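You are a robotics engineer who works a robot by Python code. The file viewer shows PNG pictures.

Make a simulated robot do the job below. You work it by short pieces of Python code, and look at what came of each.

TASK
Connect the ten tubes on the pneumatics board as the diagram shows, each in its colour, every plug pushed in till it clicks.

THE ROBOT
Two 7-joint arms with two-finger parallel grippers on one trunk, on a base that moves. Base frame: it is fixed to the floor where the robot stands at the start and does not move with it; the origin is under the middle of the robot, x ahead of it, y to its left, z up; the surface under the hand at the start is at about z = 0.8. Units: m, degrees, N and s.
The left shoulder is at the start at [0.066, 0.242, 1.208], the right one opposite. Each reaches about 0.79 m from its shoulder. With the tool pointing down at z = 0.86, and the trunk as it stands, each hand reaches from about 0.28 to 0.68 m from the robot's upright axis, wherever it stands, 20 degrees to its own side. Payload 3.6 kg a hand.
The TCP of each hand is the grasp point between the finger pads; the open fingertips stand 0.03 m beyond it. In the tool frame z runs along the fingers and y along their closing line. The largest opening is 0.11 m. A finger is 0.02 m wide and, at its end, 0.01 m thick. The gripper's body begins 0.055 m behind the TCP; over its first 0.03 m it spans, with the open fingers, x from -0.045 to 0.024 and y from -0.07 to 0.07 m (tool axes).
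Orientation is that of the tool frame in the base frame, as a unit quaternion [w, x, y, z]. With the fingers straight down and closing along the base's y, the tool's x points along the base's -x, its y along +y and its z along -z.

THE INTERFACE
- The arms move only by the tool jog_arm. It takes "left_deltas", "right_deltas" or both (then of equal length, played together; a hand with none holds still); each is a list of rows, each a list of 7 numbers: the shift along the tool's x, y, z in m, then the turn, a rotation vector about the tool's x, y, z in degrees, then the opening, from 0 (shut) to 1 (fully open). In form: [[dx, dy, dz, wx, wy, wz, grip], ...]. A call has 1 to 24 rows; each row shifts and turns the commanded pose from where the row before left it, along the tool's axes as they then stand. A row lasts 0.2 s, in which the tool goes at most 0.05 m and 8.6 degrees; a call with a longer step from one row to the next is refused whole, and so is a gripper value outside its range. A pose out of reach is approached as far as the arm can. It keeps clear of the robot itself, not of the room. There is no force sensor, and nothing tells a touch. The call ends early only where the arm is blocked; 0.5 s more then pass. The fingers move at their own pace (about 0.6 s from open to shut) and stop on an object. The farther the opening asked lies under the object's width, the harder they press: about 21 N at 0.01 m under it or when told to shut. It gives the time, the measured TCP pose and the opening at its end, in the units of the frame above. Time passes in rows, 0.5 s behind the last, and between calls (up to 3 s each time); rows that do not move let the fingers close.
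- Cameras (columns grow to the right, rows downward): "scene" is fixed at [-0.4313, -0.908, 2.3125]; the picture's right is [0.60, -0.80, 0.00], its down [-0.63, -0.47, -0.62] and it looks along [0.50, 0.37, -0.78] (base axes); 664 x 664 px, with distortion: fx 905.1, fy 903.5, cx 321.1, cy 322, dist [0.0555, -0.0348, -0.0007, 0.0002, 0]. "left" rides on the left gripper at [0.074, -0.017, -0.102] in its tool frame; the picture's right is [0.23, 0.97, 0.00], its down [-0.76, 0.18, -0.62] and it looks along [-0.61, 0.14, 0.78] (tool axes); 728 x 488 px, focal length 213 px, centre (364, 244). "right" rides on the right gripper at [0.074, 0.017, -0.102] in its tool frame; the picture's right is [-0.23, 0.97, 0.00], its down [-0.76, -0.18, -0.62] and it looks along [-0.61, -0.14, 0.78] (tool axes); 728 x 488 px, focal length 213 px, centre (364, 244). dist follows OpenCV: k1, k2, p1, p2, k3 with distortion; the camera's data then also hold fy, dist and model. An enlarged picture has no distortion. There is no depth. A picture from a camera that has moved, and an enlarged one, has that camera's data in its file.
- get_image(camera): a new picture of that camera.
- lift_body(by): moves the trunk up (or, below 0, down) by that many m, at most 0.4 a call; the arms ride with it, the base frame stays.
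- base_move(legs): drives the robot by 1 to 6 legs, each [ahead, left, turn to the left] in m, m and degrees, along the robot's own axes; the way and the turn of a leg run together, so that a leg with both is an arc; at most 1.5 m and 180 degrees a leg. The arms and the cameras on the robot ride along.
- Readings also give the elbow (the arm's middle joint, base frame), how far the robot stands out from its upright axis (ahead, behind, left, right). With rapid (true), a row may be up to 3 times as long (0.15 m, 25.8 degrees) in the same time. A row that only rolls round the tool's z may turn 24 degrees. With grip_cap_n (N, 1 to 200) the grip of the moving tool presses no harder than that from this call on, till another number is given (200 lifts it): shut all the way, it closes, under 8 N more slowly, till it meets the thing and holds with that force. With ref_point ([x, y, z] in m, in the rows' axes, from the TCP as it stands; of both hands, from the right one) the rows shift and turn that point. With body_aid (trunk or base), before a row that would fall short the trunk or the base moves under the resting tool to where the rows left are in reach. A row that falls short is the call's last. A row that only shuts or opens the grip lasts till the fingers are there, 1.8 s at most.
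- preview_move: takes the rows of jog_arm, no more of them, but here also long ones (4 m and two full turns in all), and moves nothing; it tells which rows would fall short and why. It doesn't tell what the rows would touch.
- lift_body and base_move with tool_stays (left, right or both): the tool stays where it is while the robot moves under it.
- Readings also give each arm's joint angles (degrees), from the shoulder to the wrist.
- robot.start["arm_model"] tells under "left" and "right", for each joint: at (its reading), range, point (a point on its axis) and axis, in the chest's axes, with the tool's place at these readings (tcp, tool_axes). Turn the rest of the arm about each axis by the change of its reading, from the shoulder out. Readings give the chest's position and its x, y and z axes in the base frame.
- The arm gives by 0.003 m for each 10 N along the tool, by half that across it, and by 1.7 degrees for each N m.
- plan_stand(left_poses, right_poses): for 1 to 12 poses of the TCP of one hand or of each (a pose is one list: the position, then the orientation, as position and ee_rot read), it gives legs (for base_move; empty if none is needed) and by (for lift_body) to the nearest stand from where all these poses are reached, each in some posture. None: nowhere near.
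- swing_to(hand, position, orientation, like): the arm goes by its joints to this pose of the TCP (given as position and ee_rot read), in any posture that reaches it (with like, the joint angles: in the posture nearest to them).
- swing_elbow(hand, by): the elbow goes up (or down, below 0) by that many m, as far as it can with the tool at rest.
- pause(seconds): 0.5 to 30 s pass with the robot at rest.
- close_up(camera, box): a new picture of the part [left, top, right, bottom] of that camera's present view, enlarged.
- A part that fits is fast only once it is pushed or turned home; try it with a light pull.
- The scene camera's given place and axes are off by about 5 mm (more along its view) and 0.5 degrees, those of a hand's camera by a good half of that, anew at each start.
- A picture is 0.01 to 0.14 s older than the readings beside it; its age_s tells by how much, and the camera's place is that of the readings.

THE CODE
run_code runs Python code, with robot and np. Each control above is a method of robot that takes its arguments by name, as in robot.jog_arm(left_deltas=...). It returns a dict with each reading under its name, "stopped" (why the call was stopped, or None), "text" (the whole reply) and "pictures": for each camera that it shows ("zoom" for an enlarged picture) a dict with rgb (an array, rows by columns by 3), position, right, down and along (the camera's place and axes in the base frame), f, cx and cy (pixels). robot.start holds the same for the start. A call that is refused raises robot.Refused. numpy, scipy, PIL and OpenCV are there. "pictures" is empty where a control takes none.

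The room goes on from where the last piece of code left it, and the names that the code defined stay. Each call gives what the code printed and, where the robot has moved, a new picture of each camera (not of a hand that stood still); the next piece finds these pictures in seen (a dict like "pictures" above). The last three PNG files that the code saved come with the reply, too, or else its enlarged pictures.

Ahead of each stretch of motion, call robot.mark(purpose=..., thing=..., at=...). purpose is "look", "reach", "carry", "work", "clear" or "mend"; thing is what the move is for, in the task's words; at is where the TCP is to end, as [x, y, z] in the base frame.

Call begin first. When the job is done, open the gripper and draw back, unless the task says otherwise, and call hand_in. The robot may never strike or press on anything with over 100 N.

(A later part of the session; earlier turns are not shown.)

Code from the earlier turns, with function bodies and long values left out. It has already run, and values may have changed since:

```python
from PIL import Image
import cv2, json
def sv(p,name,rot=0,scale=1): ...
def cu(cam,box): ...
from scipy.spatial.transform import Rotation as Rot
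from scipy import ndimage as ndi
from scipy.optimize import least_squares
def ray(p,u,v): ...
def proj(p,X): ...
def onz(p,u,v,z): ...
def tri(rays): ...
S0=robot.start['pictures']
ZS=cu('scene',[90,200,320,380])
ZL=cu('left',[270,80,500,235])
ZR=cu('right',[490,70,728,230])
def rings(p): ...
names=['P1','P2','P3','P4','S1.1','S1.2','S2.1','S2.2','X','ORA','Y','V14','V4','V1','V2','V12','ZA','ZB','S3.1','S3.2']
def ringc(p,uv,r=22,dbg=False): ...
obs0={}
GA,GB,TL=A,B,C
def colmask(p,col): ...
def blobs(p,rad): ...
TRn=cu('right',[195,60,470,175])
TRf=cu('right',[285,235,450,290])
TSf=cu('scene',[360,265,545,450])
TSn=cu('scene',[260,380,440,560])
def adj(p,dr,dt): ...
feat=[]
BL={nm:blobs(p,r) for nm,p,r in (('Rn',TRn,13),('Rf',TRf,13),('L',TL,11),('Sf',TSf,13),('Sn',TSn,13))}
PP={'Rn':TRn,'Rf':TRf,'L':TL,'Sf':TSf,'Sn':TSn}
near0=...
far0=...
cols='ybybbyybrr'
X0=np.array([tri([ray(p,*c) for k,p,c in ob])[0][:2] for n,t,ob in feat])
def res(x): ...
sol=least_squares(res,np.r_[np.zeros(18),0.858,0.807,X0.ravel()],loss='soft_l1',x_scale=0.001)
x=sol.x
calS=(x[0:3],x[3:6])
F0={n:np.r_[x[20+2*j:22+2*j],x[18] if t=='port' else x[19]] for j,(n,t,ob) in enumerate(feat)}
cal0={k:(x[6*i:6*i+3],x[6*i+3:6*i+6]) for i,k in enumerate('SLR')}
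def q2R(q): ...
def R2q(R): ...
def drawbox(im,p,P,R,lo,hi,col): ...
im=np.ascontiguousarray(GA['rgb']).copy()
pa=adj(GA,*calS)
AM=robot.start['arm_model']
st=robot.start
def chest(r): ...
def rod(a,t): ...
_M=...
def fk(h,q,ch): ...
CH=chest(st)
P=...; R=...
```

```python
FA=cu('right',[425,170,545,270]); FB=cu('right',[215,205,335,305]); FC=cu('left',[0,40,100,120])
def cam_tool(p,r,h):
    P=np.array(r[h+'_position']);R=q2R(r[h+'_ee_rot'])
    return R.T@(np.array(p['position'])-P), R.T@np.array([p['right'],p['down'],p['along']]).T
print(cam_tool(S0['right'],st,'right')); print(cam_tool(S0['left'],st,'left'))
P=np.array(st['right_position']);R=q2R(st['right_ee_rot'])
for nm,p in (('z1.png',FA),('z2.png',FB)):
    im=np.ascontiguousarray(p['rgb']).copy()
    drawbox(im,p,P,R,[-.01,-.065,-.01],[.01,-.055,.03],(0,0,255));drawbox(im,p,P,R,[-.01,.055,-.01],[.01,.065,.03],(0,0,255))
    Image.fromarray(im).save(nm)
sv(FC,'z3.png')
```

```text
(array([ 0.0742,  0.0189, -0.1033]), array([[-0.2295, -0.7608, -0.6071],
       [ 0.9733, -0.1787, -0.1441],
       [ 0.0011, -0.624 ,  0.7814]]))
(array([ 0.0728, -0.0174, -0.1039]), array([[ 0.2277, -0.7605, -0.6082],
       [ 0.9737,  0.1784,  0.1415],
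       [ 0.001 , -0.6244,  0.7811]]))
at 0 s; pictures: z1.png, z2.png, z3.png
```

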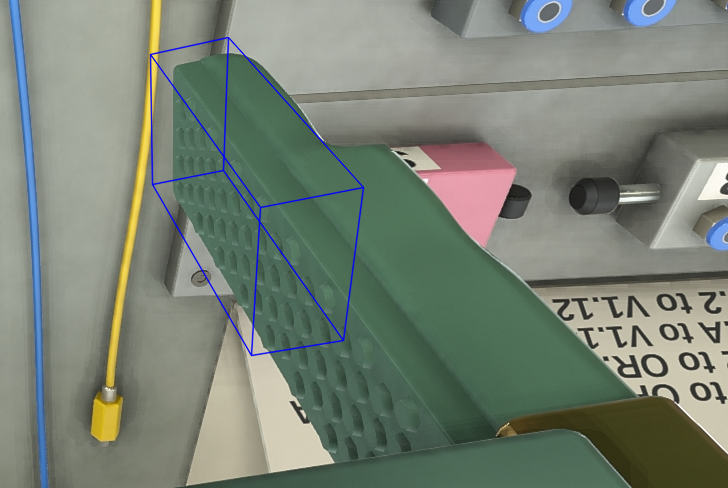

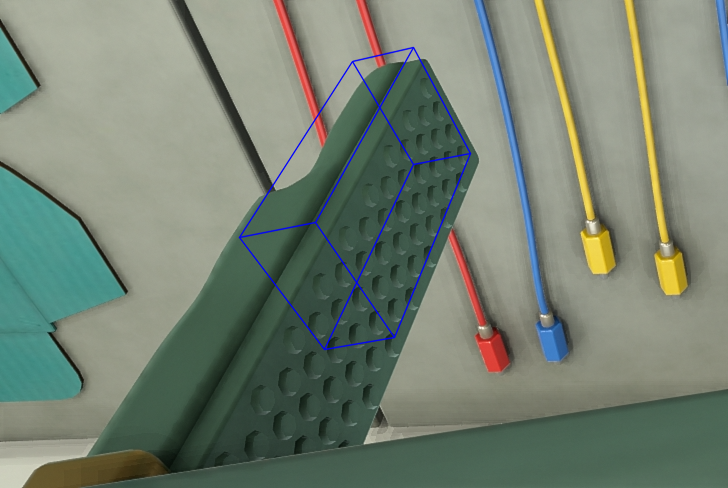

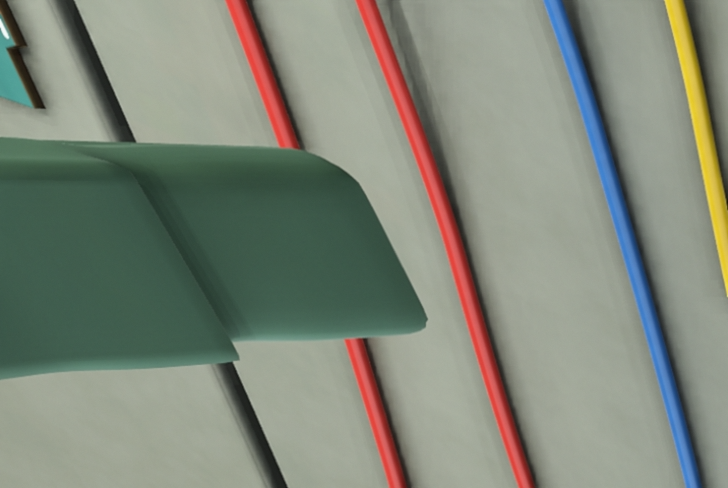

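```python
from scipy.optimize import minimize
import itertools, time
ud=np.array([-0.165,-0.9863,0]); wd=np.array([0.9863,-0.165,0]); O=np.array([0.3785,0.003,0.853])
UW={'P1':(0,0),'P2':(.036,0),'P3':(.072,0),'P4':(.108,0),'S1.1':(-.226,0),'S1.2':(-.19,0),'S2.1':(-.108,0),'S2.2':(-.073,0),'X':(-.2,.1),'ORA':(-.164,.1),'Y':(-.128,.1),'V14':(-.037,.1),'V4':(-.001,.1),'V1':(.035,.1),'V2':(.071,.1),'V12':(.107,.1),'ZA':(-.124,.2),'ZB':(-.005,.2),'S3.1':(.14,.2),'S3.2':(.176,.2)}
print('S3.1', (onz(adj(ZL,*cal0['L']),*obs0['S3.1']['L'],0.8469)-F0['P1'])@np.array([ud,wd]).T)
for n in F0:
    if n in UW: print(n,(F0[n]-F0['P1'])@np.array([ud,wd]).T,end='; ')
PORT={n:O+u*ud+w*wd for n,(u,w) in UW.items()}
TUB={'B1':('S1.1','P1'),'B2':('S2.1','P2'),'B3':('V1','P3'),'B4':('P4','S3.1'),'Y1':('X','S1.2'),'Y2':('Y','S2.2'),'Y3':('ORA','V14'),'Y4':('V12','S3.2'),'R1':('ZA','V4'),'R2':('ZB','V2')}
def arch2d(L,s,N=40):
    ds=L/N
    def f(t): T=np.r_[np.pi/2,t,-np.pi/2]; d=np.diff(T); w=np.ones(N+1);w[0]=w[-1]=2; return np.sum(w*d*d)*10
    c=[{'type':'eq','fun':lambda t:np.array([np.sum(np.cos(t))*ds-s,np.sum(np.sin(t))*ds])*10}]
    t=minimize(f,np.linspace(1.5,-1.5,N),constraints=c,method='SLSQP',options={'maxiter':300}).x
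    return np.c_[np.r_[0,np.cumsum(np.cos(t))*ds],np.r_[0,np.cumsum(np.sin(t))*ds]]
ARCH={}
for k,(a,b) in TUB.items():
    d=PORT[b]-PORT[a]; s=np.linalg.norm(d); A2=arch2d(0.35 if k[0]=='B' else 0.30,s)
    pts=PORT[a]+np.outer(A2[:,0],d/s)+np.outer(A2[:,1]+0.036,[0,0,1])
    stem=[PORT[e]+[0,0,z] for e in (a,b) for z in (0.005,0.015,0.025)]
    ARCH[k]=np.vstack([pts,stem]); print(k,round(s,3),pts[:,2].max().round(3))
def Rins(yaw,th):
    # fingers point down and toward heading yaw; camera under
    y=np.radians(yaw); t=np.radians(th); n=-np.array([np.cos(y),np.sin(y),0]); a=np.array([0,0,-1.])
    return Rplug(a,n,th)
def Rplug(a,n,th):
    t=np.radians(th); z=np.cos(t)*a-np.sin(t)*n; x=np.sin(t)*a+np.cos(t)*n
    return np.array([x,np.cross(z,x),z]).T
def sdbox(Q,lo,hi):
    c=(np.array(lo)+hi)/2;h=(np.array(hi)-lo)/2; d=np.abs(Q-c)-h
    return np.linalg.norm(np.maximum(d,0),axis=-1)+np.minimum(d.max(-1),0)
def sdcap(Q,a,b,r):
    a=np.array(a,float);b=np.array(b,float); t=np.clip((Q-a)@(b-a)/((b-a)@(b-a)+1e-12),0,1)
    return np.linalg.norm(Q-a-t[...,None]*(b-a),axis=-1)-r
def sdhand(Q,h,w=0.026):
    s=1 if h=='right' else -1
    return np.min([sdbox(Q,[-.01,-w/2-.01,0],[.01,w/2+.01,.03]),sdbox(Q,[-.011,-w/2-.017,-.055],[.011,w/2+.017,0]),sdbox(Q,[-.024,-.058,-.11],[.024,.058,-.055]),sdbox(Q,[-.045,-.025,-.11],[0,.025,-.055]),
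      sdcap(Q,[0,0,-.13],[0,0,-.17],.043),sdcap(Q,[0,0,-.2],[0,0,-.22],.065),sdcap(Q,[.082,s*.019,-.112],[.082,s*.019,-.112],.021),sdcap(Q,[.08,s*.019,-.115],[.04,s*.008,-.13],.009)],axis=0)
CT=np.array([-0.0045,0,0.028]); TH=40
YAWS=np.arange(-130,131,10)
def clear(h,port,yaw,pts,th=TH):
    R=Rins(yaw,th); C=PORT[port]+[0,0,0.013]; P=C-R@CT
    return sdhand((pts-P)@R,h).min()-0.0025
CL={}
for k,(a,b) in TUB.items():
  for e in (a,b):
    for h in('left','right'):
      for j in TUB:
        if j!=k: CL[e,h,j]=np.array([clear(h,e,y,ARCH[j]) for y in YAWS])
print('ok')
```

```text
S3.1 [0.1332 0.2016]
P1 [0. 0.]; P2 [0.0363 0.0001]; P3 [0.0732 0.0001]; P4 [0.1094 0.0002]; S1.1 [-0.2289 -0.0006]; S1.2 [-0.1947 -0.0005]; S2.1 [-0.1087 -0.0003]; S2.2 [-0.0742 -0.0004]; X [-0.2026  0.1003]; ORA [-0.1671  0.1   ]; Y [-0.13    0.1003]; V14 [-0.0376  0.1005]; V4 [-0.0013  0.1005]; V1 [0.0349 0.1006]; V2 [0.0711 0.1006]; V12 [0.1073 0.1006]; ZA [-0.1262  0.2008]; ZB [-0.0056  0.2013]; B1 0.226 0.999
B2 0.144 1.026
B3 0.107 1.033
B4 0.203 1.009
Y1 0.1 1.011
Y2 0.114 1.009
Y3 0.127 1.006
Y4 0.121 1.007
R1 0.159 0.997
R2 0.126 1.006
ok
at 0 s; pictures: none, as the robot has not moved
```

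```python
def ik(h,P,R,q0,ch=CH,iters=60,null=0.05,margin=3):
    m=_M[h]; q=np.array(q0,float); lo=m['rng'][:,0]+margin; hi=m['rng'][:,1]-margin; mid=m['rng'].mean(1); half=(hi-lo)/2
    for it in range(iters):
        p,r,pts,axs=fk(h,q,ch)
        e=np.r_[P-p,0.3*Rot.from_matrix(R@r.T).as_rotvec()]
        J=np.vstack([np.cross(axs,p-pts).T,0.3*axs.T])
        g=-((q-mid)/half)**5*(null if it<iters-8 else 0)
        free=np.ones(7,bool)
        for _ in range(3):
            Jf=J*free; Ji=Jf.T@np.linalg.inv(Jf@Jf.T+1e-5*np.eye(6))
            dq=Ji@e+(np.eye(7)-Ji@Jf)@(g*free)
            s=np.abs(dq).max(); 
            if s>0.25: dq*=0.25/s
            qn=q+np.degrees(dq); bad=((qn<lo)|(qn>hi))&free
            if not bad.any(): break
            free&=~bad
        q=np.clip(qn,lo,hi)
    p,r,pts,_=fk(h,q,ch)
    return q,np.linalg.norm(P-p),np.degrees(np.linalg.norm(Rot.from_matrix(R@r.T).as_rotvec())),pts
from scipy.spatial.transform import Slerp
def track(h,poses,q0,ch=CH,n=8,verbose=True):
    q=np.array(q0,float); P0,R0,_,_=fk(h,q,ch); out=[]
    for nm,P,R in poses:
        rv=Rot.from_matrix(R@R0.T).as_rotvec(); worst=0
        for t in np.linspace(0,1,n+1)[1:]:
            q,ep,er,pts=ik(h,P0+(P-P0)*t,Rot.from_rotvec(rv*t).as_matrix()@R0,q,ch,iters=20); worst=max(worst,ep*1000,er)
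        if verbose: print(f'{nm:14s}',np.round(q),'worst %.1f'%worst,'end %.1f'%max(ep*1000,er),'elbow',pts[3].round(2))
        out.append((q,worst)); P0,R0=P,R
    return out
def grasp_pose(C,a,th=TH):
    R=Rplug(np.array(a,float),np.array([0,0,1.]),th); return np.array(C)-R@CT,R
def ins_pose(port,yaw,dz=0,th=TH):
    R=Rins(yaw,th); return PORT[port]+[0,0,0.013+dz]-R@CT,R
for i in (9,5,0):
    Pg,Rg=grasp_pose([*near0[i],0.807],-wd)
    seq=[('grasp%d'%i,Pg,Rg),('lift',np.array([0.5,near0[i][1]-0.02,1.15]),Rins(-10,TH)),('hand',np.array([0.45,-0.25,1.2]),Rins(50,TH))]
    for y in (50,80,110): seq.append(('V2 %d'%y,*ins_pose('V2',y)))
    for y in (50,0,-30,-60): seq.append(('V2 %d'%y,*ins_pose('V2',y)))
    track('right',seq,st['right_joint angles'])
seq=[('hand',np.array([0.48,-0.15,1.0]),Rins(-60,TH))]
for y in (-60,-90,-110,-60,0,30,60): seq.append(('ZB %d'%y,*ins_pose('ZB',y)))
for y in (0,-60,-90,-110,-60,0,30,60): seq.append(('S1.1 %d'%y,*ins_pose('S1.1',y)))
_=track('left',seq,st['left_joint angles'])
```

```text
grasp9         [  54.   62.  -76.   43.  137. -139.   41.] worst 0.0 end 0.0 elbow [ 0.2 -0.5  1.1]
lift           [ 76.  87. -51.  85. 105. -80.  30.] worst 0.0 end 0.0 elbow [ 0.11 -0.55  1.21]
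hand           [ 86.  69. -48. 120. 129. -94.  31.] worst 0.0 end 0.0 elbow [ 0.2  -0.53  1.2 ]
V2 50          [ 47.  45. -66. 118.  60. -64.  35.] worst 0.0 end 0.0 elbow [ 0.23 -0.44  1.03]
V2 80          [ 55.  45. -68. 104.  97. -62. -17.] worst 0.0 end 0.0 elbow [ 0.25 -0.44  1.05]
V2 110         [ 58.  34. -63.  85. 123. -90. -46.] worst 0.0 end 0.0 elbow [ 0.29 -0.4   1.05]
V2 50          [ 42.  43. -59. 118.  61. -68.  32.] worst 0.0 end 0.0 elbow [ 0.22 -0.44  1.01]
V2 0           [  28.   19.  -53.  120.   34. -115.   93.] worst 0.0 end 0.0 elbow [ 0.19 -0.32  0.93]
V2 -30         [  18.   -7.  -41.  108.   10. -129.  103.] worst 0.0 end 0.0 elbow [ 0.15 -0.19  0.91]
V2 -60         [  24.  -20.  -34.   89.    7. -145.  136.] worst 0.0 end 0.0 elbow [ 0.17 -0.12  0.94]
grasp5         [  64.   61.  -90.   71.  148. -132.   66.] worst 0.0 end 0.0 elbow [ 0.21 -0.5   1.11]
lift           [ 87.  85. -62. 111.  98. -88.  62.] worst 0.0 end 0.0 elbow [ 0.12 -0.55  1.21]
hand           [ 92.  71. -56. 120. 129. -90.  29.] worst 0.0 end 0.0 elbow [ 0.19 -0.53  1.21]
V2 50          [ 53.  47. -73. 118.  58. -60.  38.] worst 0.0 end 0.0 elbow [ 0.24 -0.45  1.05]
V2 80          [ 59.  46. -73. 104.  98. -58. -17.] worst 0.0 end 0.0 elbow [ 0.26 -0.45  1.07]
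V2 110         [ 60.  35. -65.  85. 124. -88. -47.] worst 0.0 end 0.0 elbow [ 0.29 -0.4   1.05]
V2 50          [ 44.  44. -61. 118.  61. -66.  33.] worst 0.0 end 0.0 elbow [ 0.22 -0.44  1.02]
V2 0           [  29.   20.  -54.  120.   35. -115.   95.] worst 0.0 end 0.0 elbow [ 0.19 -0.33  0.94]
V2 -30         [  18.   -6.  -41.  108.   11. -129.  104.] worst 0.0 end 0.0 elbow [ 0.15 -0.19  0.91]
V2 -60         [  24.  -20.  -34.   89.    7. -145.  135.] worst 0.0 end 0.0 elbow [ 0.17 -0.12  0.94]
grasp0         [  69.   40.  -94.   81.  150. -119.   89.] worst 0.0 end 0.0 elbow [ 0.29 -0.42  1.08]
lift           [ 108.   56.  -84.  126.  100. -110.  113.] worst 0.0 end 0.0 elbow [ 0.26 -0.49  1.25]
hand           [ 99.  72. -64. 120. 130. -87.  27.] worst 0.0 end 0.0 elbow [ 0.19 -0.53  1.22]
V2 50          [ 58.  47. -78. 118.  57. -57.  41.] worst 0.0 end 0.0 elbow [ 0.25 -0.45  1.06]
V2 80          [ 62.  46. -78. 104.  99. -55. -18.] worst 0.0 end 0.0 elbow [ 0.26 -0.45  1.08]
V2 110         [ 61.  35. -67.  85. 124. -86. -48.] worst 0.0 end 0.0 elbow [ 0.29 -0.4   1.06]
V2 50          [ 45.  44. -63. 118.  60. -65.  34.] worst 0.0 end 0.0 elbow [ 0.22 -0.44  1.03]
V2 0           [  30.   20.  -55.  120.   35. -115.   96.] worst 0.0 end 0.0 elbow [ 0.2  -0.33  0.94]
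V2 -30         [  19.   -6.  -41.  108.   11. -130.  105.] worst 0.0 end 0.0 elbow [ 0.15 -0.19  0.91]
V2 -60         [  24.  -20.  -34.   89.    7. -145.  135.] worst 0.0 end 0.0 elbow [ 0.17 -0.12  0.94]
hand           [ 81.   5. -83.  92.  75. -70.  49.] worst 0.0 end 0.0 elbow [0.37 0.24 1.13]
ZB -60         [ 67.  21. -77.  81.  79. -54.  11.] worst 0.0 end 0.0 elbow [0.33 0.33 1.06]
ZB -90         [ 66.  12. -63.  57. 109. -76. -38.] worst 0.0 end 0.0 elbow [0.34 0.28 1.06]
ZB -110        [ 74.  -7. -48.  16. 112. -99. -68.] worst 0.0 end 0.0 elbow [0.36 0.18 1.11]
ZB -60         [ 54.  16. -56.  81.  73. -69.   6.] worst 0.0 end 0.0 elbow [0.3  0.3  1.01]
ZB 0           [  47.   -1.  -57.   83.   30. -101.   88.] worst 0.0 end 0.0 elbow [0.28 0.21 0.98]
ZB 30          [  51.  -15.  -55.   62.   26. -117.  120.] worst 0.0 end 0.0 elbow [0.28 0.14 1.01]
ZB 60          [  78.  -20.  -98.   31.   88. -122.  166.] worst 69.6 end 69.6 elbow [0.33 0.11 1.11]
S1.1 0         [ 50.  61. -83. 137.  37. -92. 112.] worst 0.0 end 0.0 elbow [0.19 0.5  1.08]
S1.1 -60       [ 64.  75. -89. 121.  87. -34. -10.] worst 0.0 end 0.0 elbow [0.16 0.54 1.15]
S1.1 -90       [ 57.  67. -74. 105. 126. -63. -53.] worst 0.0 end 0.0 elbow [0.18 0.52 1.12]
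S1.1 -110      [ 54.  57. -63.  94. 134. -89. -60.] worst 0.0 end 0.0 elbow [0.21 0.49 1.09]
S1.1 -60       [ 36.  73. -56. 121.  88. -44. -11.] worst 0.0 end 0.0 elbow [0.13 0.53 1.11]
S1.1 0         [ 18.  52. -46. 137.  36. -96.  93.] worst 0.0 end 0.0 elbow [0.12 0.47 1.01]
S1.1 30        [   8.   19.  -32.  131.   26. -130.  105.] worst 0.0 end 0.0 elbow [0.09 0.33 0.91]
S1.1 60        [   7.  -12.  -20.  118.   -5. -131.  105.] worst 0.0 end 0.0 elbow [0.09 0.17 0.9 ]
at 0 s; pictures: none, as the robot has not moved
```

```python
def wrap(a): return (a+180)%360-180
keys=list(TUB)
rng={'right':(-10,110),'left':(-110,10)}
def endcost(e,other,h,placed):
    d=PORT[other]-PORT[e]; hd=np.degrees(np.arctan2(d[1],d[0]))
    c=np.full(len(YAWS),0.05)
    pen=np.zeros(len(YAWS))
    for j in placed:
        c=np.minimum(c,CL[e,h,j]); pen+=(np.maximum(0,0.018-CL[e,h,j])/0.01)**2
    dev=np.abs(wrap(YAWS-hd))
    pen+=(np.maximum(0,dev-90)/40)**2+0.05*(dev/90)**2+0.1*((np.abs(YAWS)-55)/55)**2
    pen[(YAWS<rng[h][0])|(YAWS>rng[h][1])]=1e3
    i=pen.argmin(); return pen[i],YAWS[i],c[i],dev[i]
from functools import lru_cache
def tubecost(k,placed):
    a,b=TUB[k]; best=None
    for l,r in ((a,b),(b,a)):
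        L=endcost(l,r,'left',placed);Rr=endcost(r,l,'right',placed)
        c=L[0]+Rr[0]+max(0,(UW[l][0]-UW[r][0]))*30
        if best is None or c<best[0]: best=(c,l,L,r,Rr)
    return best
@lru_cache(None)
def dp(mask):
    if mask==1023: return 0,()
    placed=[keys[i] for i in range(10) if mask>>i&1]; best=None
    for i in range(10):
        if not mask>>i&1:
            t=tubecost(keys[i],placed); c,s=dp(mask|1<<i)
            if best is None or c+t[0]<best[0]: best=(c+t[0],((keys[i],t),)+s)
    return best
c,s=dp(0); print(c)
for k,t in s: print(k,'%.2f'%t[0],'L',t[1],t[2][1],'cl %.3f dev %d'%t[2][2:],'  R',t[3],t[4][1],'cl %.3f dev %d'%t[4][2:])
```

```text
8.462081158209292
B4 0.07 L P4 -50 cl 0.050 dev 31   R S3.1 70 cl 0.050 dev 91
Y4 0.06 L V12 -70 cl 0.017 dev 25   R S3.2 70 cl 0.027 dev 65
R2 2.52 L V2 -60 cl 0.020 dev 87   R ZB 110 cl 0.022 dev 97
B3 0.70 L V1 -80 cl 0.026 dev 89   R P3 -10 cl 0.010 dev 20
Y2 0.07 L Y -70 cl 0.050 dev 90   R S2.2 50 cl 0.020 dev 30
Y3 1.68 L ORA -60 cl 0.020 dev 39   R V14 10 cl 0.007 dev 70
R1 1.81 L ZA -80 cl 0.020 dev 58   R V4 -10 cl 0.010 dev 51
B2 0.69 L S2.1 -60 cl 0.019 dev 39   R P2 -10 cl 0.010 dev 90
Y1 0.17 L X -90 cl 0.028 dev 93   R S1.2 -10 cl 0.044 dev 6
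B1 0.69 L S1.1 -60 cl 0.020 dev 39   R P1 -10 cl 0.010 dev 90
at 0 s; pictures: none, as the robot has not moved
```

```python
from scipy.interpolate import CubicSpline, PchipInterpolator
cmd={h:[np.array(st[h+'_position']),q2R(st[h+'_ee_rot']),1.0] for h in('left','right')}
last=st; LOG=[]
def meas(h,r=None):
    r=r or last; return np.array(r[h+'_position']),q2R(r[h+'_ee_rot'])
def ang(Ra,Rb): return np.degrees(np.linalg.norm(Rot.from_matrix(Ra.T@Rb).as_rotvec()))
def curve(h,wps,start=None,M=400):
    """dense smooth path of poses through waypoints (P,R,grip); cost is in rows at top speed"""
    s=start or cmd[h]; W=[tuple(s)]+[tuple(w) for w in wps]
    seg=[max(np.linalg.norm(b[0]-a[0])/0.045,ang(a[1],b[1])/7.8,0.05) for a,b in zip(W,W[1:])]
    t=np.r_[0,np.cumsum(seg)]; T=np.linspace(0,t[-1],M)
    Pp=PchipInterpolator(t,np.array([w[0] for w in W]))(T)
    Q=[Rot.from_matrix(w[1]).as_quat() for w in W]
    for i in range(1,len(Q)):
        if Q[i]@Q[i-1]<0: Q[i]=-Q[i]
    Qs=Rot.from_quat(PchipInterpolator(t,np.array(Q))(T))
    G=np.interp(T,t,[w[2] for w in W])
    d=np.maximum(np.linalg.norm(np.diff(Pp,axis=0),axis=1)/0.046,np.degrees((Qs[:-1].inv()*Qs[1:]).magnitude())/8.0)+1e-7
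    return Pp,Qs,G,np.r_[0,np.cumsum(d)]
def prof(n,ra,rb):
    t=(np.arange(n)+.5); v=np.minimum(1,np.minimum(t/max(ra,1e-6),(n-t)/max(rb,1e-6))); return np.cumsum(v)/v.sum(),v.sum()/v.max()
def need(c,ra=1.5,rb=2,speed=1):
    n=1
    while prof(n,ra,rb)[1]*speed<c: n+=1
    return n
def sample(cv,n,ra=1.5,rb=2):
    Pp,Qs,G,c=cv; u=prof(n,ra,rb)[0]*c[-1]; idx=np.interp(u,c,np.arange(len(c)))
    sl=Slerp(np.arange(len(c)),Qs)(np.clip(idx,0,len(c)-1)).as_matrix()
    return [(np.array([np.interp(i,np.arange(len(c)),Pp[:,k]) for k in range(3)]),R,float(np.interp(i,np.arange(len(c)),G))) for i,R in zip(idx,sl)]
def torows(start,poses):
    P,R=start[0],start[1]; rows=[]
    for p,r,g in poses:
        rows.append([*map(float,R.T@(p-P)),*map(float,np.degrees(Rot.from_matrix(R.T@r).as_rotvec())),float(np.clip(g,0,1))]); P,R=p,r
    return rows
def plan(left=None,right=None,n=None,speed=1,ra=1.5,rb=2):
    cv={h:curve(h,w) for h,w in(('left',left),('right',right)) if w}
    n=max(n or 1,max(need(c[3][-1],ra,rb,speed) for c in cv.values()))
    return {h:sample(c,n,ra,rb) for h,c in cv.items()}
def preview(pl):
    n=len(next(iter(pl.values()))); idx=sorted(set(np.round(np.linspace(0,n-1,min(n,24))).astype(int)))
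    r=robot.preview_move(**{h+'_deltas':torows(cmd[h],[p[i] for i in idx]) for h,p in pl.items()}); print(n,'rows;',r['text']); return r
def report(hs=('left','right')):
    for h in hs:
        P,R=meas(h); print(h,'P',P,'meas-cmd mm',((P-cmd[h][0])*1000).round(2),'rot',np.degrees(Rot.from_matrix(R@cmd[h][1].T).as_rotvec()).round(2),'w',last[h+'_width'],'q',np.round(last[h+'_joint angles']).astype(int))
def run(pl,quiet=False,**kw):
    global last
    n=len(next(iter(pl.values()))); k=int(np.ceil(n/24)); cuts=np.round(np.linspace(0,n,k+1)).astype(int)
    for a,b in zip(cuts,cuts[1:]):
        r=robot.jog_arm(**{h+'_deltas':torows(cmd[h],p[a:b]) for h,p in pl.items()},**kw); last=r
        for h,p in pl.items(): cmd[h]=list(p[b-1])
        LOG.append(({k:v for k,v in r.items() if k!='pictures'},{h:list(cmd[h]) for h in cmd}))
        if r['stopped']: print('STOPPED',r['text']); raise RuntimeError(r['stopped'])
    if not quiet: print('t',r['time_s'],'rows',n); report(pl.keys())
    return r
def mark(purpose,thing,at): robot.mark(purpose=purpose,thing=thing,at=[float(round(x,4)) for x in at])
# pin direction of the blue plug from the enlarged start picture
Bz=cu('right',[370,70,470,150]); Bz0=Bz
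t0=onz(Bz,292,222,0.807); t1=onz(Bz,303,392,0.807); a=(t0-t1)/np.linalg.norm(t0-t1); print(t0,t1,a,np.linalg.norm(t0-t1))
C=np.array([0.3455,-0.296,0.807])
Pg,Rg=grasp_pose(C,a)
pl=plan(right=[(Pg+[0,0,0.045],Rg,0.28)])
r=preview(pl)
```

```text
[ 0.3248 -0.2928  0.807 ] [ 0.3671 -0.2939  0.807 ] [-0.9996  0.0265  0.    ] 0.04235068676387293
8 rows; every row is in reach
at 0 s; pictures: scene, 024_zoom.png
```

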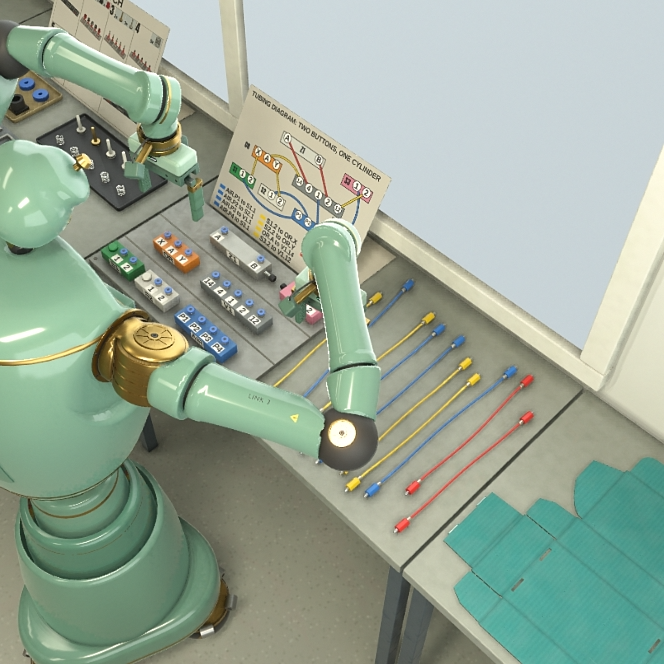

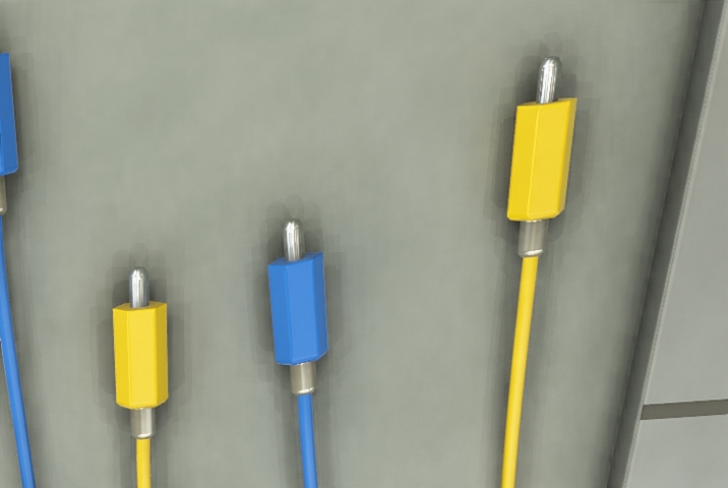

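```python
def zoom_at(cam,full,X,w=120):
    u,v=proj(full,X); H,W=full['rgb'].shape[:2]; hh=w*H/W
    l=int(np.clip(round(u-w/2),0,W-w)); t=int(np.clip(round(v-hh/2),0,H-round(hh)))
    return cu(cam,[l,t,l+w,t+int(round(hh))])
def tiles(cam,full,pts,w=120):
    out=[]; H,W=full['rgb'].shape[:2]; todo=[]
    for X in pts:
        if (X-full['position'])@full['along']<0.03: continue
        u,v=proj(full,X)
        if 4<u<W-4 and 4<v<H-4: todo.append(X)
    def inside(z,X):
        u,v=proj(z,X); return 45<u<W-45 and 45<v<H-45
    while todo:
        X=todo.pop(0); z=zoom_at(cam,full,X,w); out.append(z); todo=[Y for Y in todo if not inside(z,Y)]
    return out
VIEWS=[]
for cam in('left','right','scene'):
    T=tiles(cam,S0[cam],list(PORT.values())+[np.array([*xy,0.807]) for xy in near0],120 if cam!='scene' else 110)
    VIEWS.append(dict(cam=cam,read={k:v for k,v in st.items() if k!='pictures'},tiles=T)); print(cam,len(T))
sS=adj(S0['scene'],*calS)
print('sheet BL',onz(sS,209.9,204.1,0.80))
mark('reach','blue tube, near plug',Pg)
r=run(pl)
print(cam_tool(r['pictures']['right'],r,'right'))
print(r['text'])
Z=zoom_at('right',r['pictures']['right'],C,120); sv(Z,'z1.png')
```

```text
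left 11
right 15
scene 9
sheet BL [0.6762 0.2105 0.8   ]
t 2.1 rows 8
right P [ 0.3639 -0.2961  0.8725] meas-cmd mm [-0.15  0.39 -0.95] rot [-0.05  0.06 -0.23] w 0.0303 q [  72   46  -90   81  160 -140   93]
Traceback (most recent call last):
  File "code15", line 25, in <module>
    print(cam_tool(r['pictures']['right'],r,'right'))
                   ~~~~~~~~~~~~~^^^^^^^^^
KeyError: 'right'
at 2 s; pictures: scene, right, 059_zoom.png, 060_zoom.png, 061_zoom.png
```

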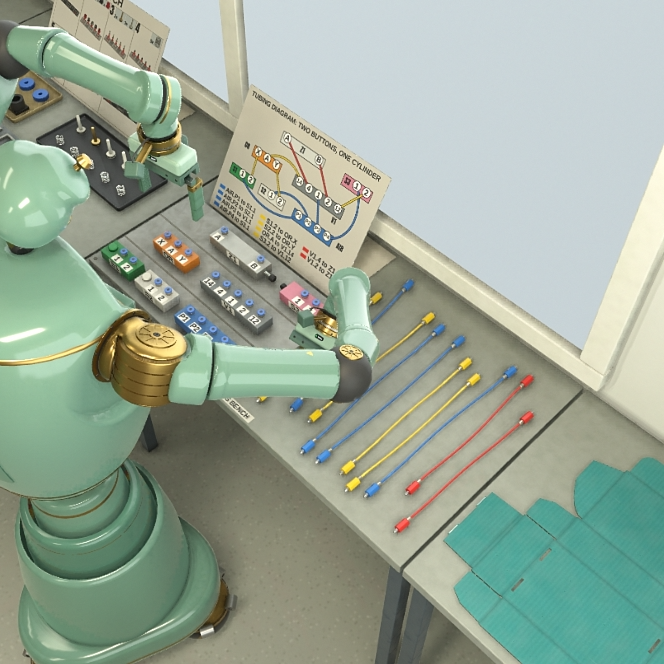

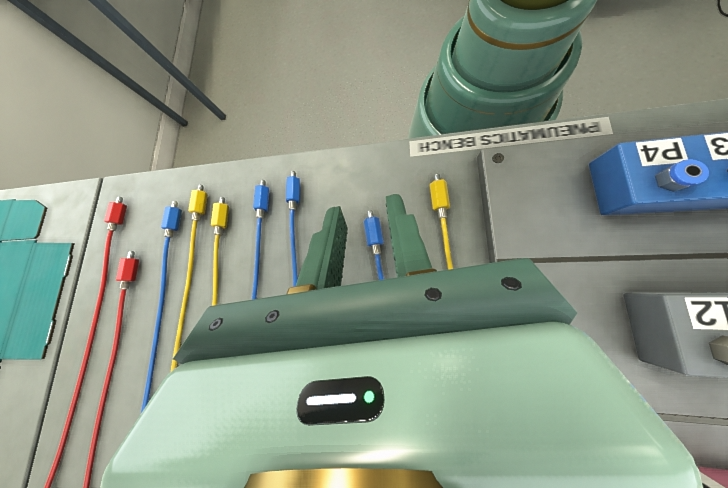

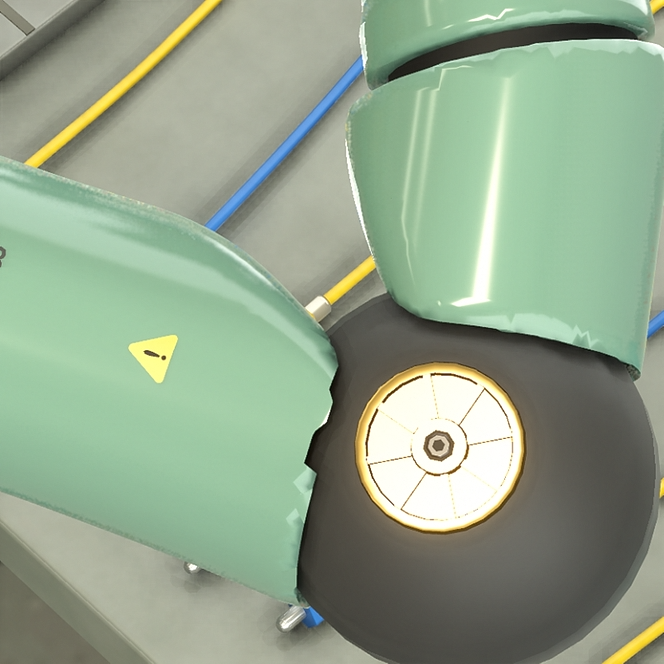

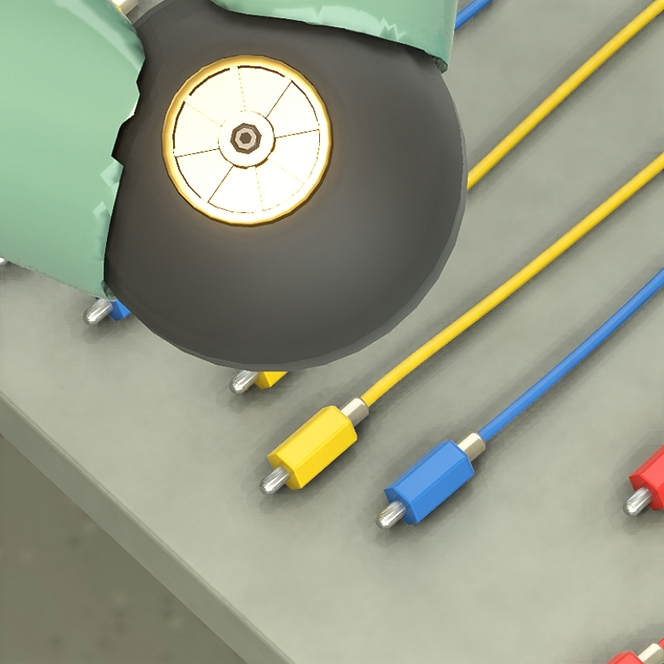

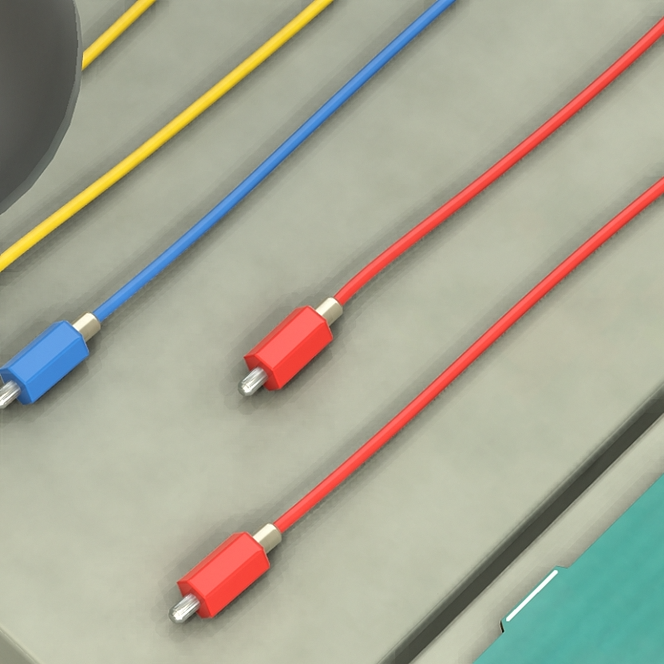

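```python
def img(cam): return robot.get_image(camera=cam)['pictures'][cam]
g=robot.get_image(camera='right'); print(g.keys()); FR=g['pictures']['right']
print(cam_tool(FR,last,'right'))
Z=zoom_at('right',FR,C,120); sv(Z,'z1.png')
Z2=cu('right',[620,110,728,210]); sv(Z2,'z2.png')
Z3=cu('scene',[200,80,400,320]); sv(Z3,'z3.png')
T=tiles('right',FR,list(PORT.values())+[np.array([*xy,0.807]) for xy in near0]); VIEWS.append(dict(cam='right',read={k:v for k,v in last.items() if k!='pictures'},tiles=T))
FS=img('scene'); T=tiles('scene',adj(FS,*calS),list(PORT.values())+[np.array([*xy,0.807]) for xy in near0+far0],110); VIEWS.append(dict(cam='scene',read=None,tiles=T))
```

```text
dict_keys(['stopped', 'text', 'taken', 'pictures'])
(array([ 0.0745,  0.0175, -0.1016]), array([[-0.2248, -0.7623, -0.6069],
       [ 0.9743, -0.1768, -0.1389],
       [-0.0014, -0.6226,  0.7825]]))
at 2 s; pictures: z1.png, z2.png, z3.png
```

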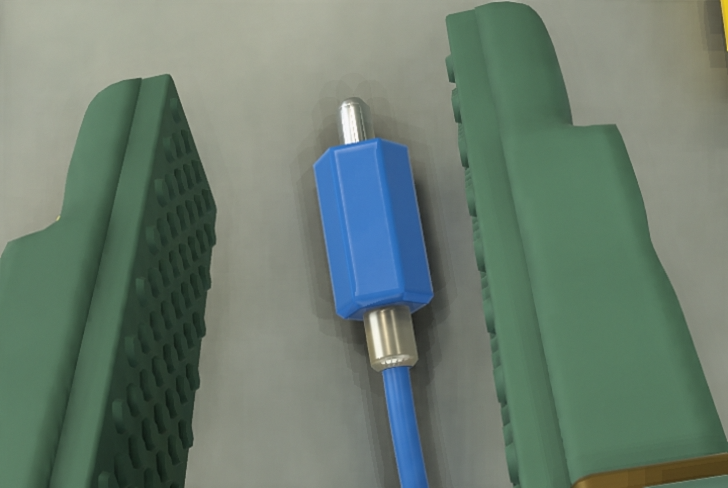

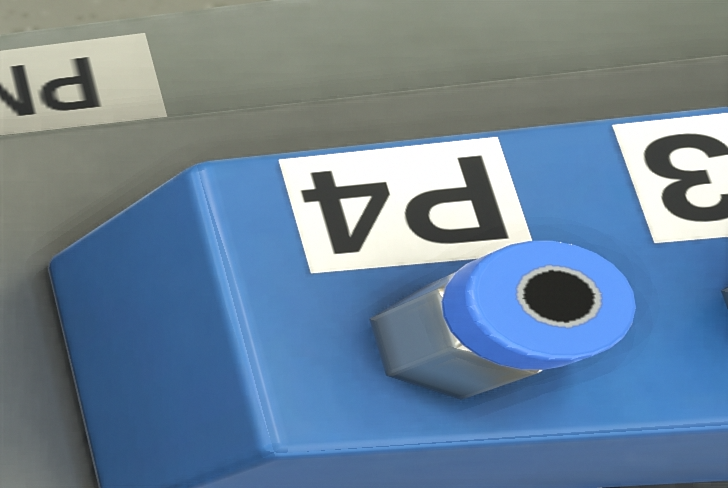

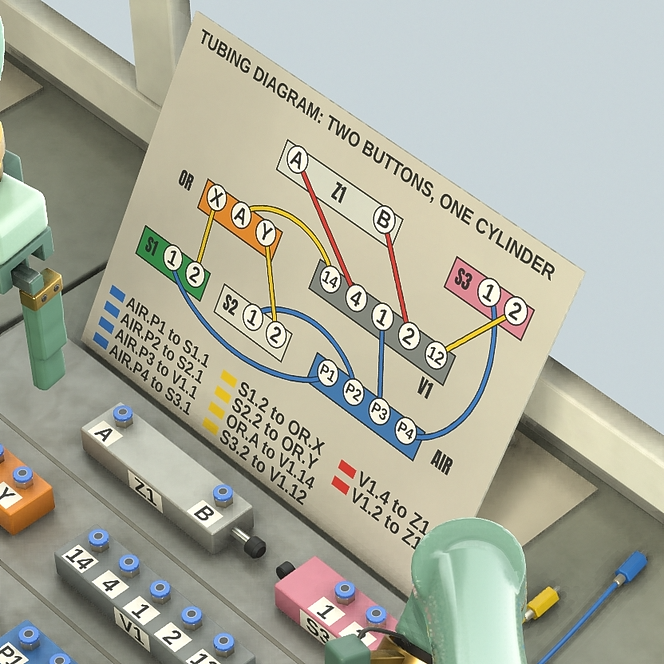

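```python
from scipy.spatial import ConvexHull
def score(p,col):
    im=np.asarray(p['rgb']).astype(float); R,G,B=im[...,0],im[...,1],im[...,2]; S=R+G+B+30
    if col=='b': s=(B-0.5*(R+G)-np.maximum(0,G-B))/S; s=np.minimum(s,(B-G)*1.8/S)/0.2
    if col=='y': s=np.minimum((0.5*(R+G)-B)/S/0.25,(R-G+0.0*S)/S/0.04+1.6)
    if col=='r': s=(R-0.5*(G+B))/S/0.3
    return np.clip(s,0,1)
def hexpts(dim):
    L,rc,ch=dim['L'],dim['rc'],dim['ch']; t=np.radians(np.arange(6)*60)
    out=[]
    for z,r in ((L/2,rc-ch),(L/2-ch,rc),(-L/2+ch,rc),(-L/2,rc-ch)):
        out.append(np.c_[r*np.cos(t),r*np.sin(t),np.full(6,z)])
    return np.vstack(out)
DIM=dict(L=0.024,rc=0.007,ch=0.0005,rp=0.0022,lp=0.009,rf=0.0033,lf=0.009)
def plugR(a,roll,ref=np.array([0,0,1.])):
    a=np.array(a,float)/np.linalg.norm(a); x=np.cross(ref,a); x/=np.linalg.norm(x); y=np.cross(a,x)
    return np.array([x,y,a]).T@rod([0,0,1],roll)
def hull(p,C,R,dim=None):
    U=proj(p,hexpts(dim or DIM)@R.T+C); return U[ConvexHull(U).vertices]
def sdpoly(H,Q):
    E=np.roll(H,-1,0)-H; l=np.linalg.norm(E,axis=1); k=l>1e-6; N=np.c_[E[k,1],-E[k,0]]/l[k,None]
    return ((Q[:,None,:]-H[k][None])*N[None]).sum(-1).max(1)
def edgepts(p,col,C,R,search=14,step=4,sc=None):
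    s=ndi.gaussian_filter(score(p,col),0.7) if sc is None else sc; H=hull(p,C,R); out=[]
    for a,b in zip(H,np.roll(H,-1,0)):
        l=np.linalg.norm(b-a)
        if l<3: continue
        n=np.array([b[1]-a[1],a[0]-b[0]])/l
        for t in np.arange(step/2,l,step):
            c=a+(b-a)*t/l; d=np.arange(-search,search+.1,.5); Q=c+np.outer(d,n)
            if Q[:,0].min()<0 or Q[:,1].min()<0 or Q[:,0].max()>s.shape[1]-1 or Q[:,1].max()>s.shape[0]-1: continue
            v=ndi.map_coordinates(s,[Q[:,1],Q[:,0]],order=1)
            k=np.where((v[:-1]>=.5)&(v[1:]<.5))[0]
            if len(k)==0: continue
            i=k[np.argmin(np.abs(d[k]))]; dd=d[i]+.5*(v[i]-.5)/(v[i]-v[i+1]); out.append(c+n*dd)
    return np.array(out).reshape(-1,2)
def overlay(p,C,R,im=None,col=(255,0,255),E=None):
    if im is None: im=np.ascontiguousarray(p['rgb']).copy()
    def pl(U,cl=True): cv2.polylines(im,[np.round(np.array(U)*16).astype(np.int32)],cl,col,1,cv2.LINE_AA,4)
    pl(hull(p,C,R)); t=np.linspace(0,2*np.pi,24,endpoint=False); cs=np.c_[np.cos(t),np.sin(t)]; d=DIM
    pin=np.vstack([np.c_[cs*d['rp'],np.full(24,d['L']/2)]]+[np.c_[cs*d['rp']*np.cos(f),np.full(24,d['L']/2+d['lp']-d['rp']+d['rp']*np.sin(f))] for f in np.linspace(0,1.55,6)])
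    fer=np.vstack([np.c_[cs*d['rf'],np.full(24,z)] for z in(-d['L']/2,-d['L']/2-d['lf'])])
    for X in(pin,fer):
        U=proj(p,X@R.T+C); pl(U[ConvexHull(U).vertices])
    if E is not None:
        for e in E: cv2.circle(im,tuple(np.round(e).astype(int).tolist()),1,(0,255,0),-1)
    return im
def fit_table(views,col,C,yaw,zfix=None,fitdim=False,it=4,s0=25):
    x=np.r_[C,yaw,DIM['L'],DIM['rc']]
    def un(x):
        d=dict(DIM)
        if fitdim: d.update(L=x[4],rc=x[5])
        c=x[:3].copy()
        if zfix is not None: c[2]=zfix
        return c,plugR([np.cos(x[3]),np.sin(x[3]),0],0),d
    for k in range(it):
        c,R,d=un(x); E=[edgepts(p,col,c,R,search=[s0,12,6,5,5,5][k]) for p in views]
        def f(x):
            c,R,d=un(x); return np.concatenate([sdpoly(hull(p,c,R,d),e) for p,e in zip(views,E) if len(e)])
        s=least_squares(f,x,loss='cauchy',f_scale=[6,2,1,1,1,1][k],x_scale=[1e-3]*3+[.02,1e-3,1e-3]); x=s.x
    return un(x),np.median(np.abs(s.fun)),E
Cz=onz(Z,373,230,0.807)
(c,R,d),e,E=fit_table([Z],'b',Cz,np.pi,zfix=0.807,fitdim=True); print(c,R[:,2],d,e)
(c0,R0,d0),e,E0=fit_table([Bz0],'b',onz(Bz0,298,308,0.807),np.pi,zfix=0.807,fitdim=True); print(c0,R0[:,2],d0,e)
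(c2,R2,d2),e,E2=fit_table([Z,Bz0],'b',c,np.pi,fitdim=True); print(c2,R2[:,2],d2,e)
DIM.update(L=d['L'],rc=d['rc'])
im=overlay(Z,c,R,E=E[0]); Image.fromarray(im[70:400,200:560]).resize((1080,990),Image.LANCZOS).save('z1.png')
```

```text
[ 0.3434 -0.2948  0.807 ] [-0.9997  0.0244  0.    ] {'L': np.float64(0.02456239761254332), 'rc': np.float64(0.0073145850562455275), 'ch': 0.0005, 'rp': 0.0022, 'lp': 0.009, 'rf': 0.0033, 'lf': 0.009} 0.11224606059611908
[ 0.3458 -0.2932  0.807 ] [-0.9998  0.0212  0.    ] {'L': np.float64(0.02470508730668708), 'rc': np.float64(0.007506642302252985), 'ch': 0.0005, 'rp': 0.0022, 'lp': 0.009, 'rf': 0.0033, 'lf': 0.009} 0.06953966971239645
[ 0.3451 -0.2943  0.8129] [-0.9997  0.0241  0.    ] {'L': np.float64(0.023792553552165977), 'rc': np.float64(0.007102577658272248), 'ch': 0.0005, 'rp': 0.0022, 'lp': 0.009, 'rf': 0.0033, 'lf': 0.009} 0.29358594029995855
at 2 s; pictures: z1.png
```

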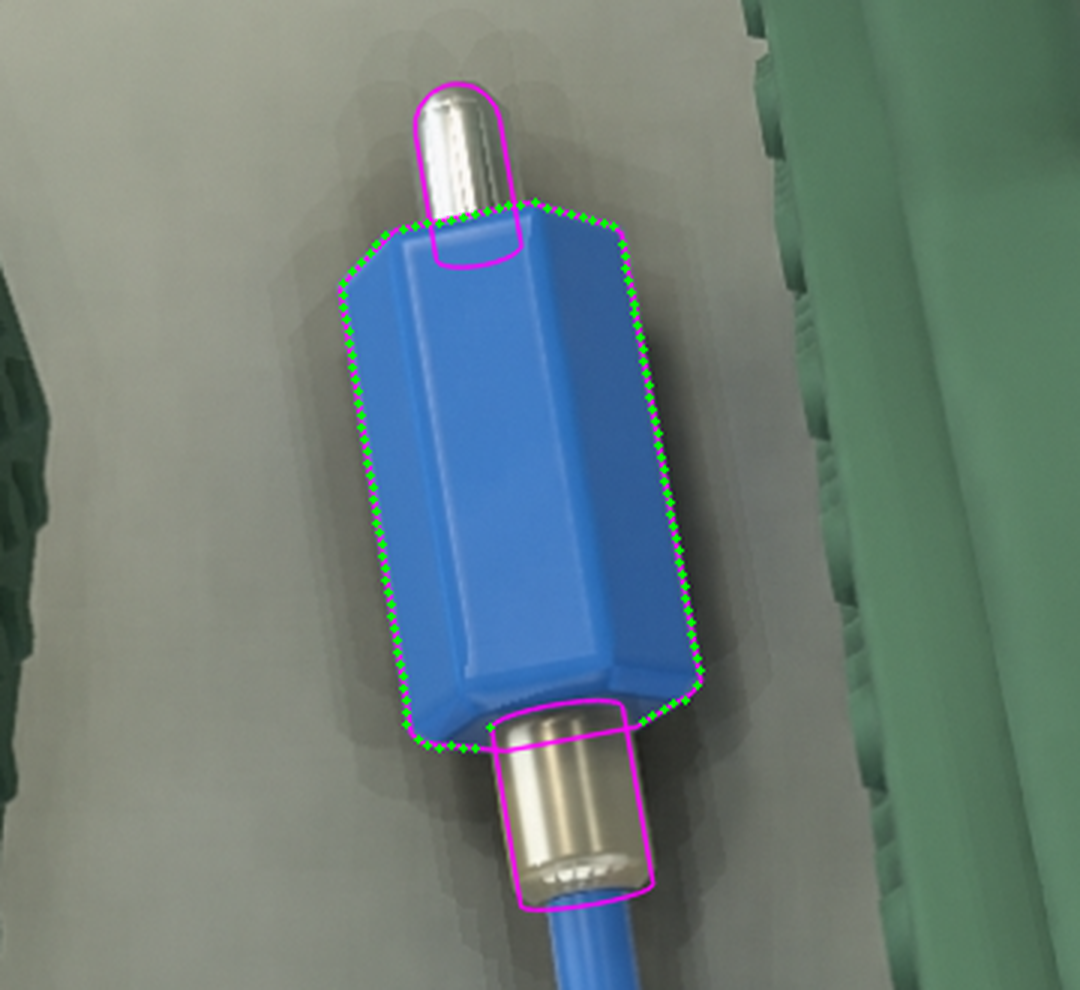

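```python
LA=cu('left',[215,165,335,265]); LB=cu('left',[390,200,510,300]); sv(LA,'z1.png'); sv(LB,'z2.png')
FL=img('left'); print(cam_tool(FL,last,'left')); print({k:FL[k] for k in('position','right','down','along')}); print({k:S0['left'][k] for k in('position','right','down','along')})
print(last['left_position'],last['left_ee_rot'],last['chest position'],last['robot x, y, heading'])
```

```text
(array([ 0.0727, -0.0174, -0.104 ]), array([[ 0.2275, -0.7606, -0.608 ],
       [ 0.9738,  0.1782,  0.1416],
       [ 0.0007, -0.6243,  0.7812]]))
{'position': array([ 0.2742, -0.0477,  1.3298]), 'right': array([-0.2275,  0.9738, -0.0007]), 'down': array([0.7606, 0.1782, 0.6243]), 'along': array([ 0.608 ,  0.1416, -0.7812])}
{'position': array([ 0.274 , -0.048 ,  1.3294]), 'right': array([-0.2277,  0.9737, -0.001 ]), 'down': array([0.7605, 0.1784, 0.6244]), 'along': array([ 0.6082,  0.1415, -0.7811])}
[0.3469, -0.0303, 1.2258] [0.0, 0.0, 1.0, 0.0] [0.0468, 0.0001, 1.2075] [0.0018, -0.0016, -0.2]
at 2 s; pictures: z1.png, z2.png
```

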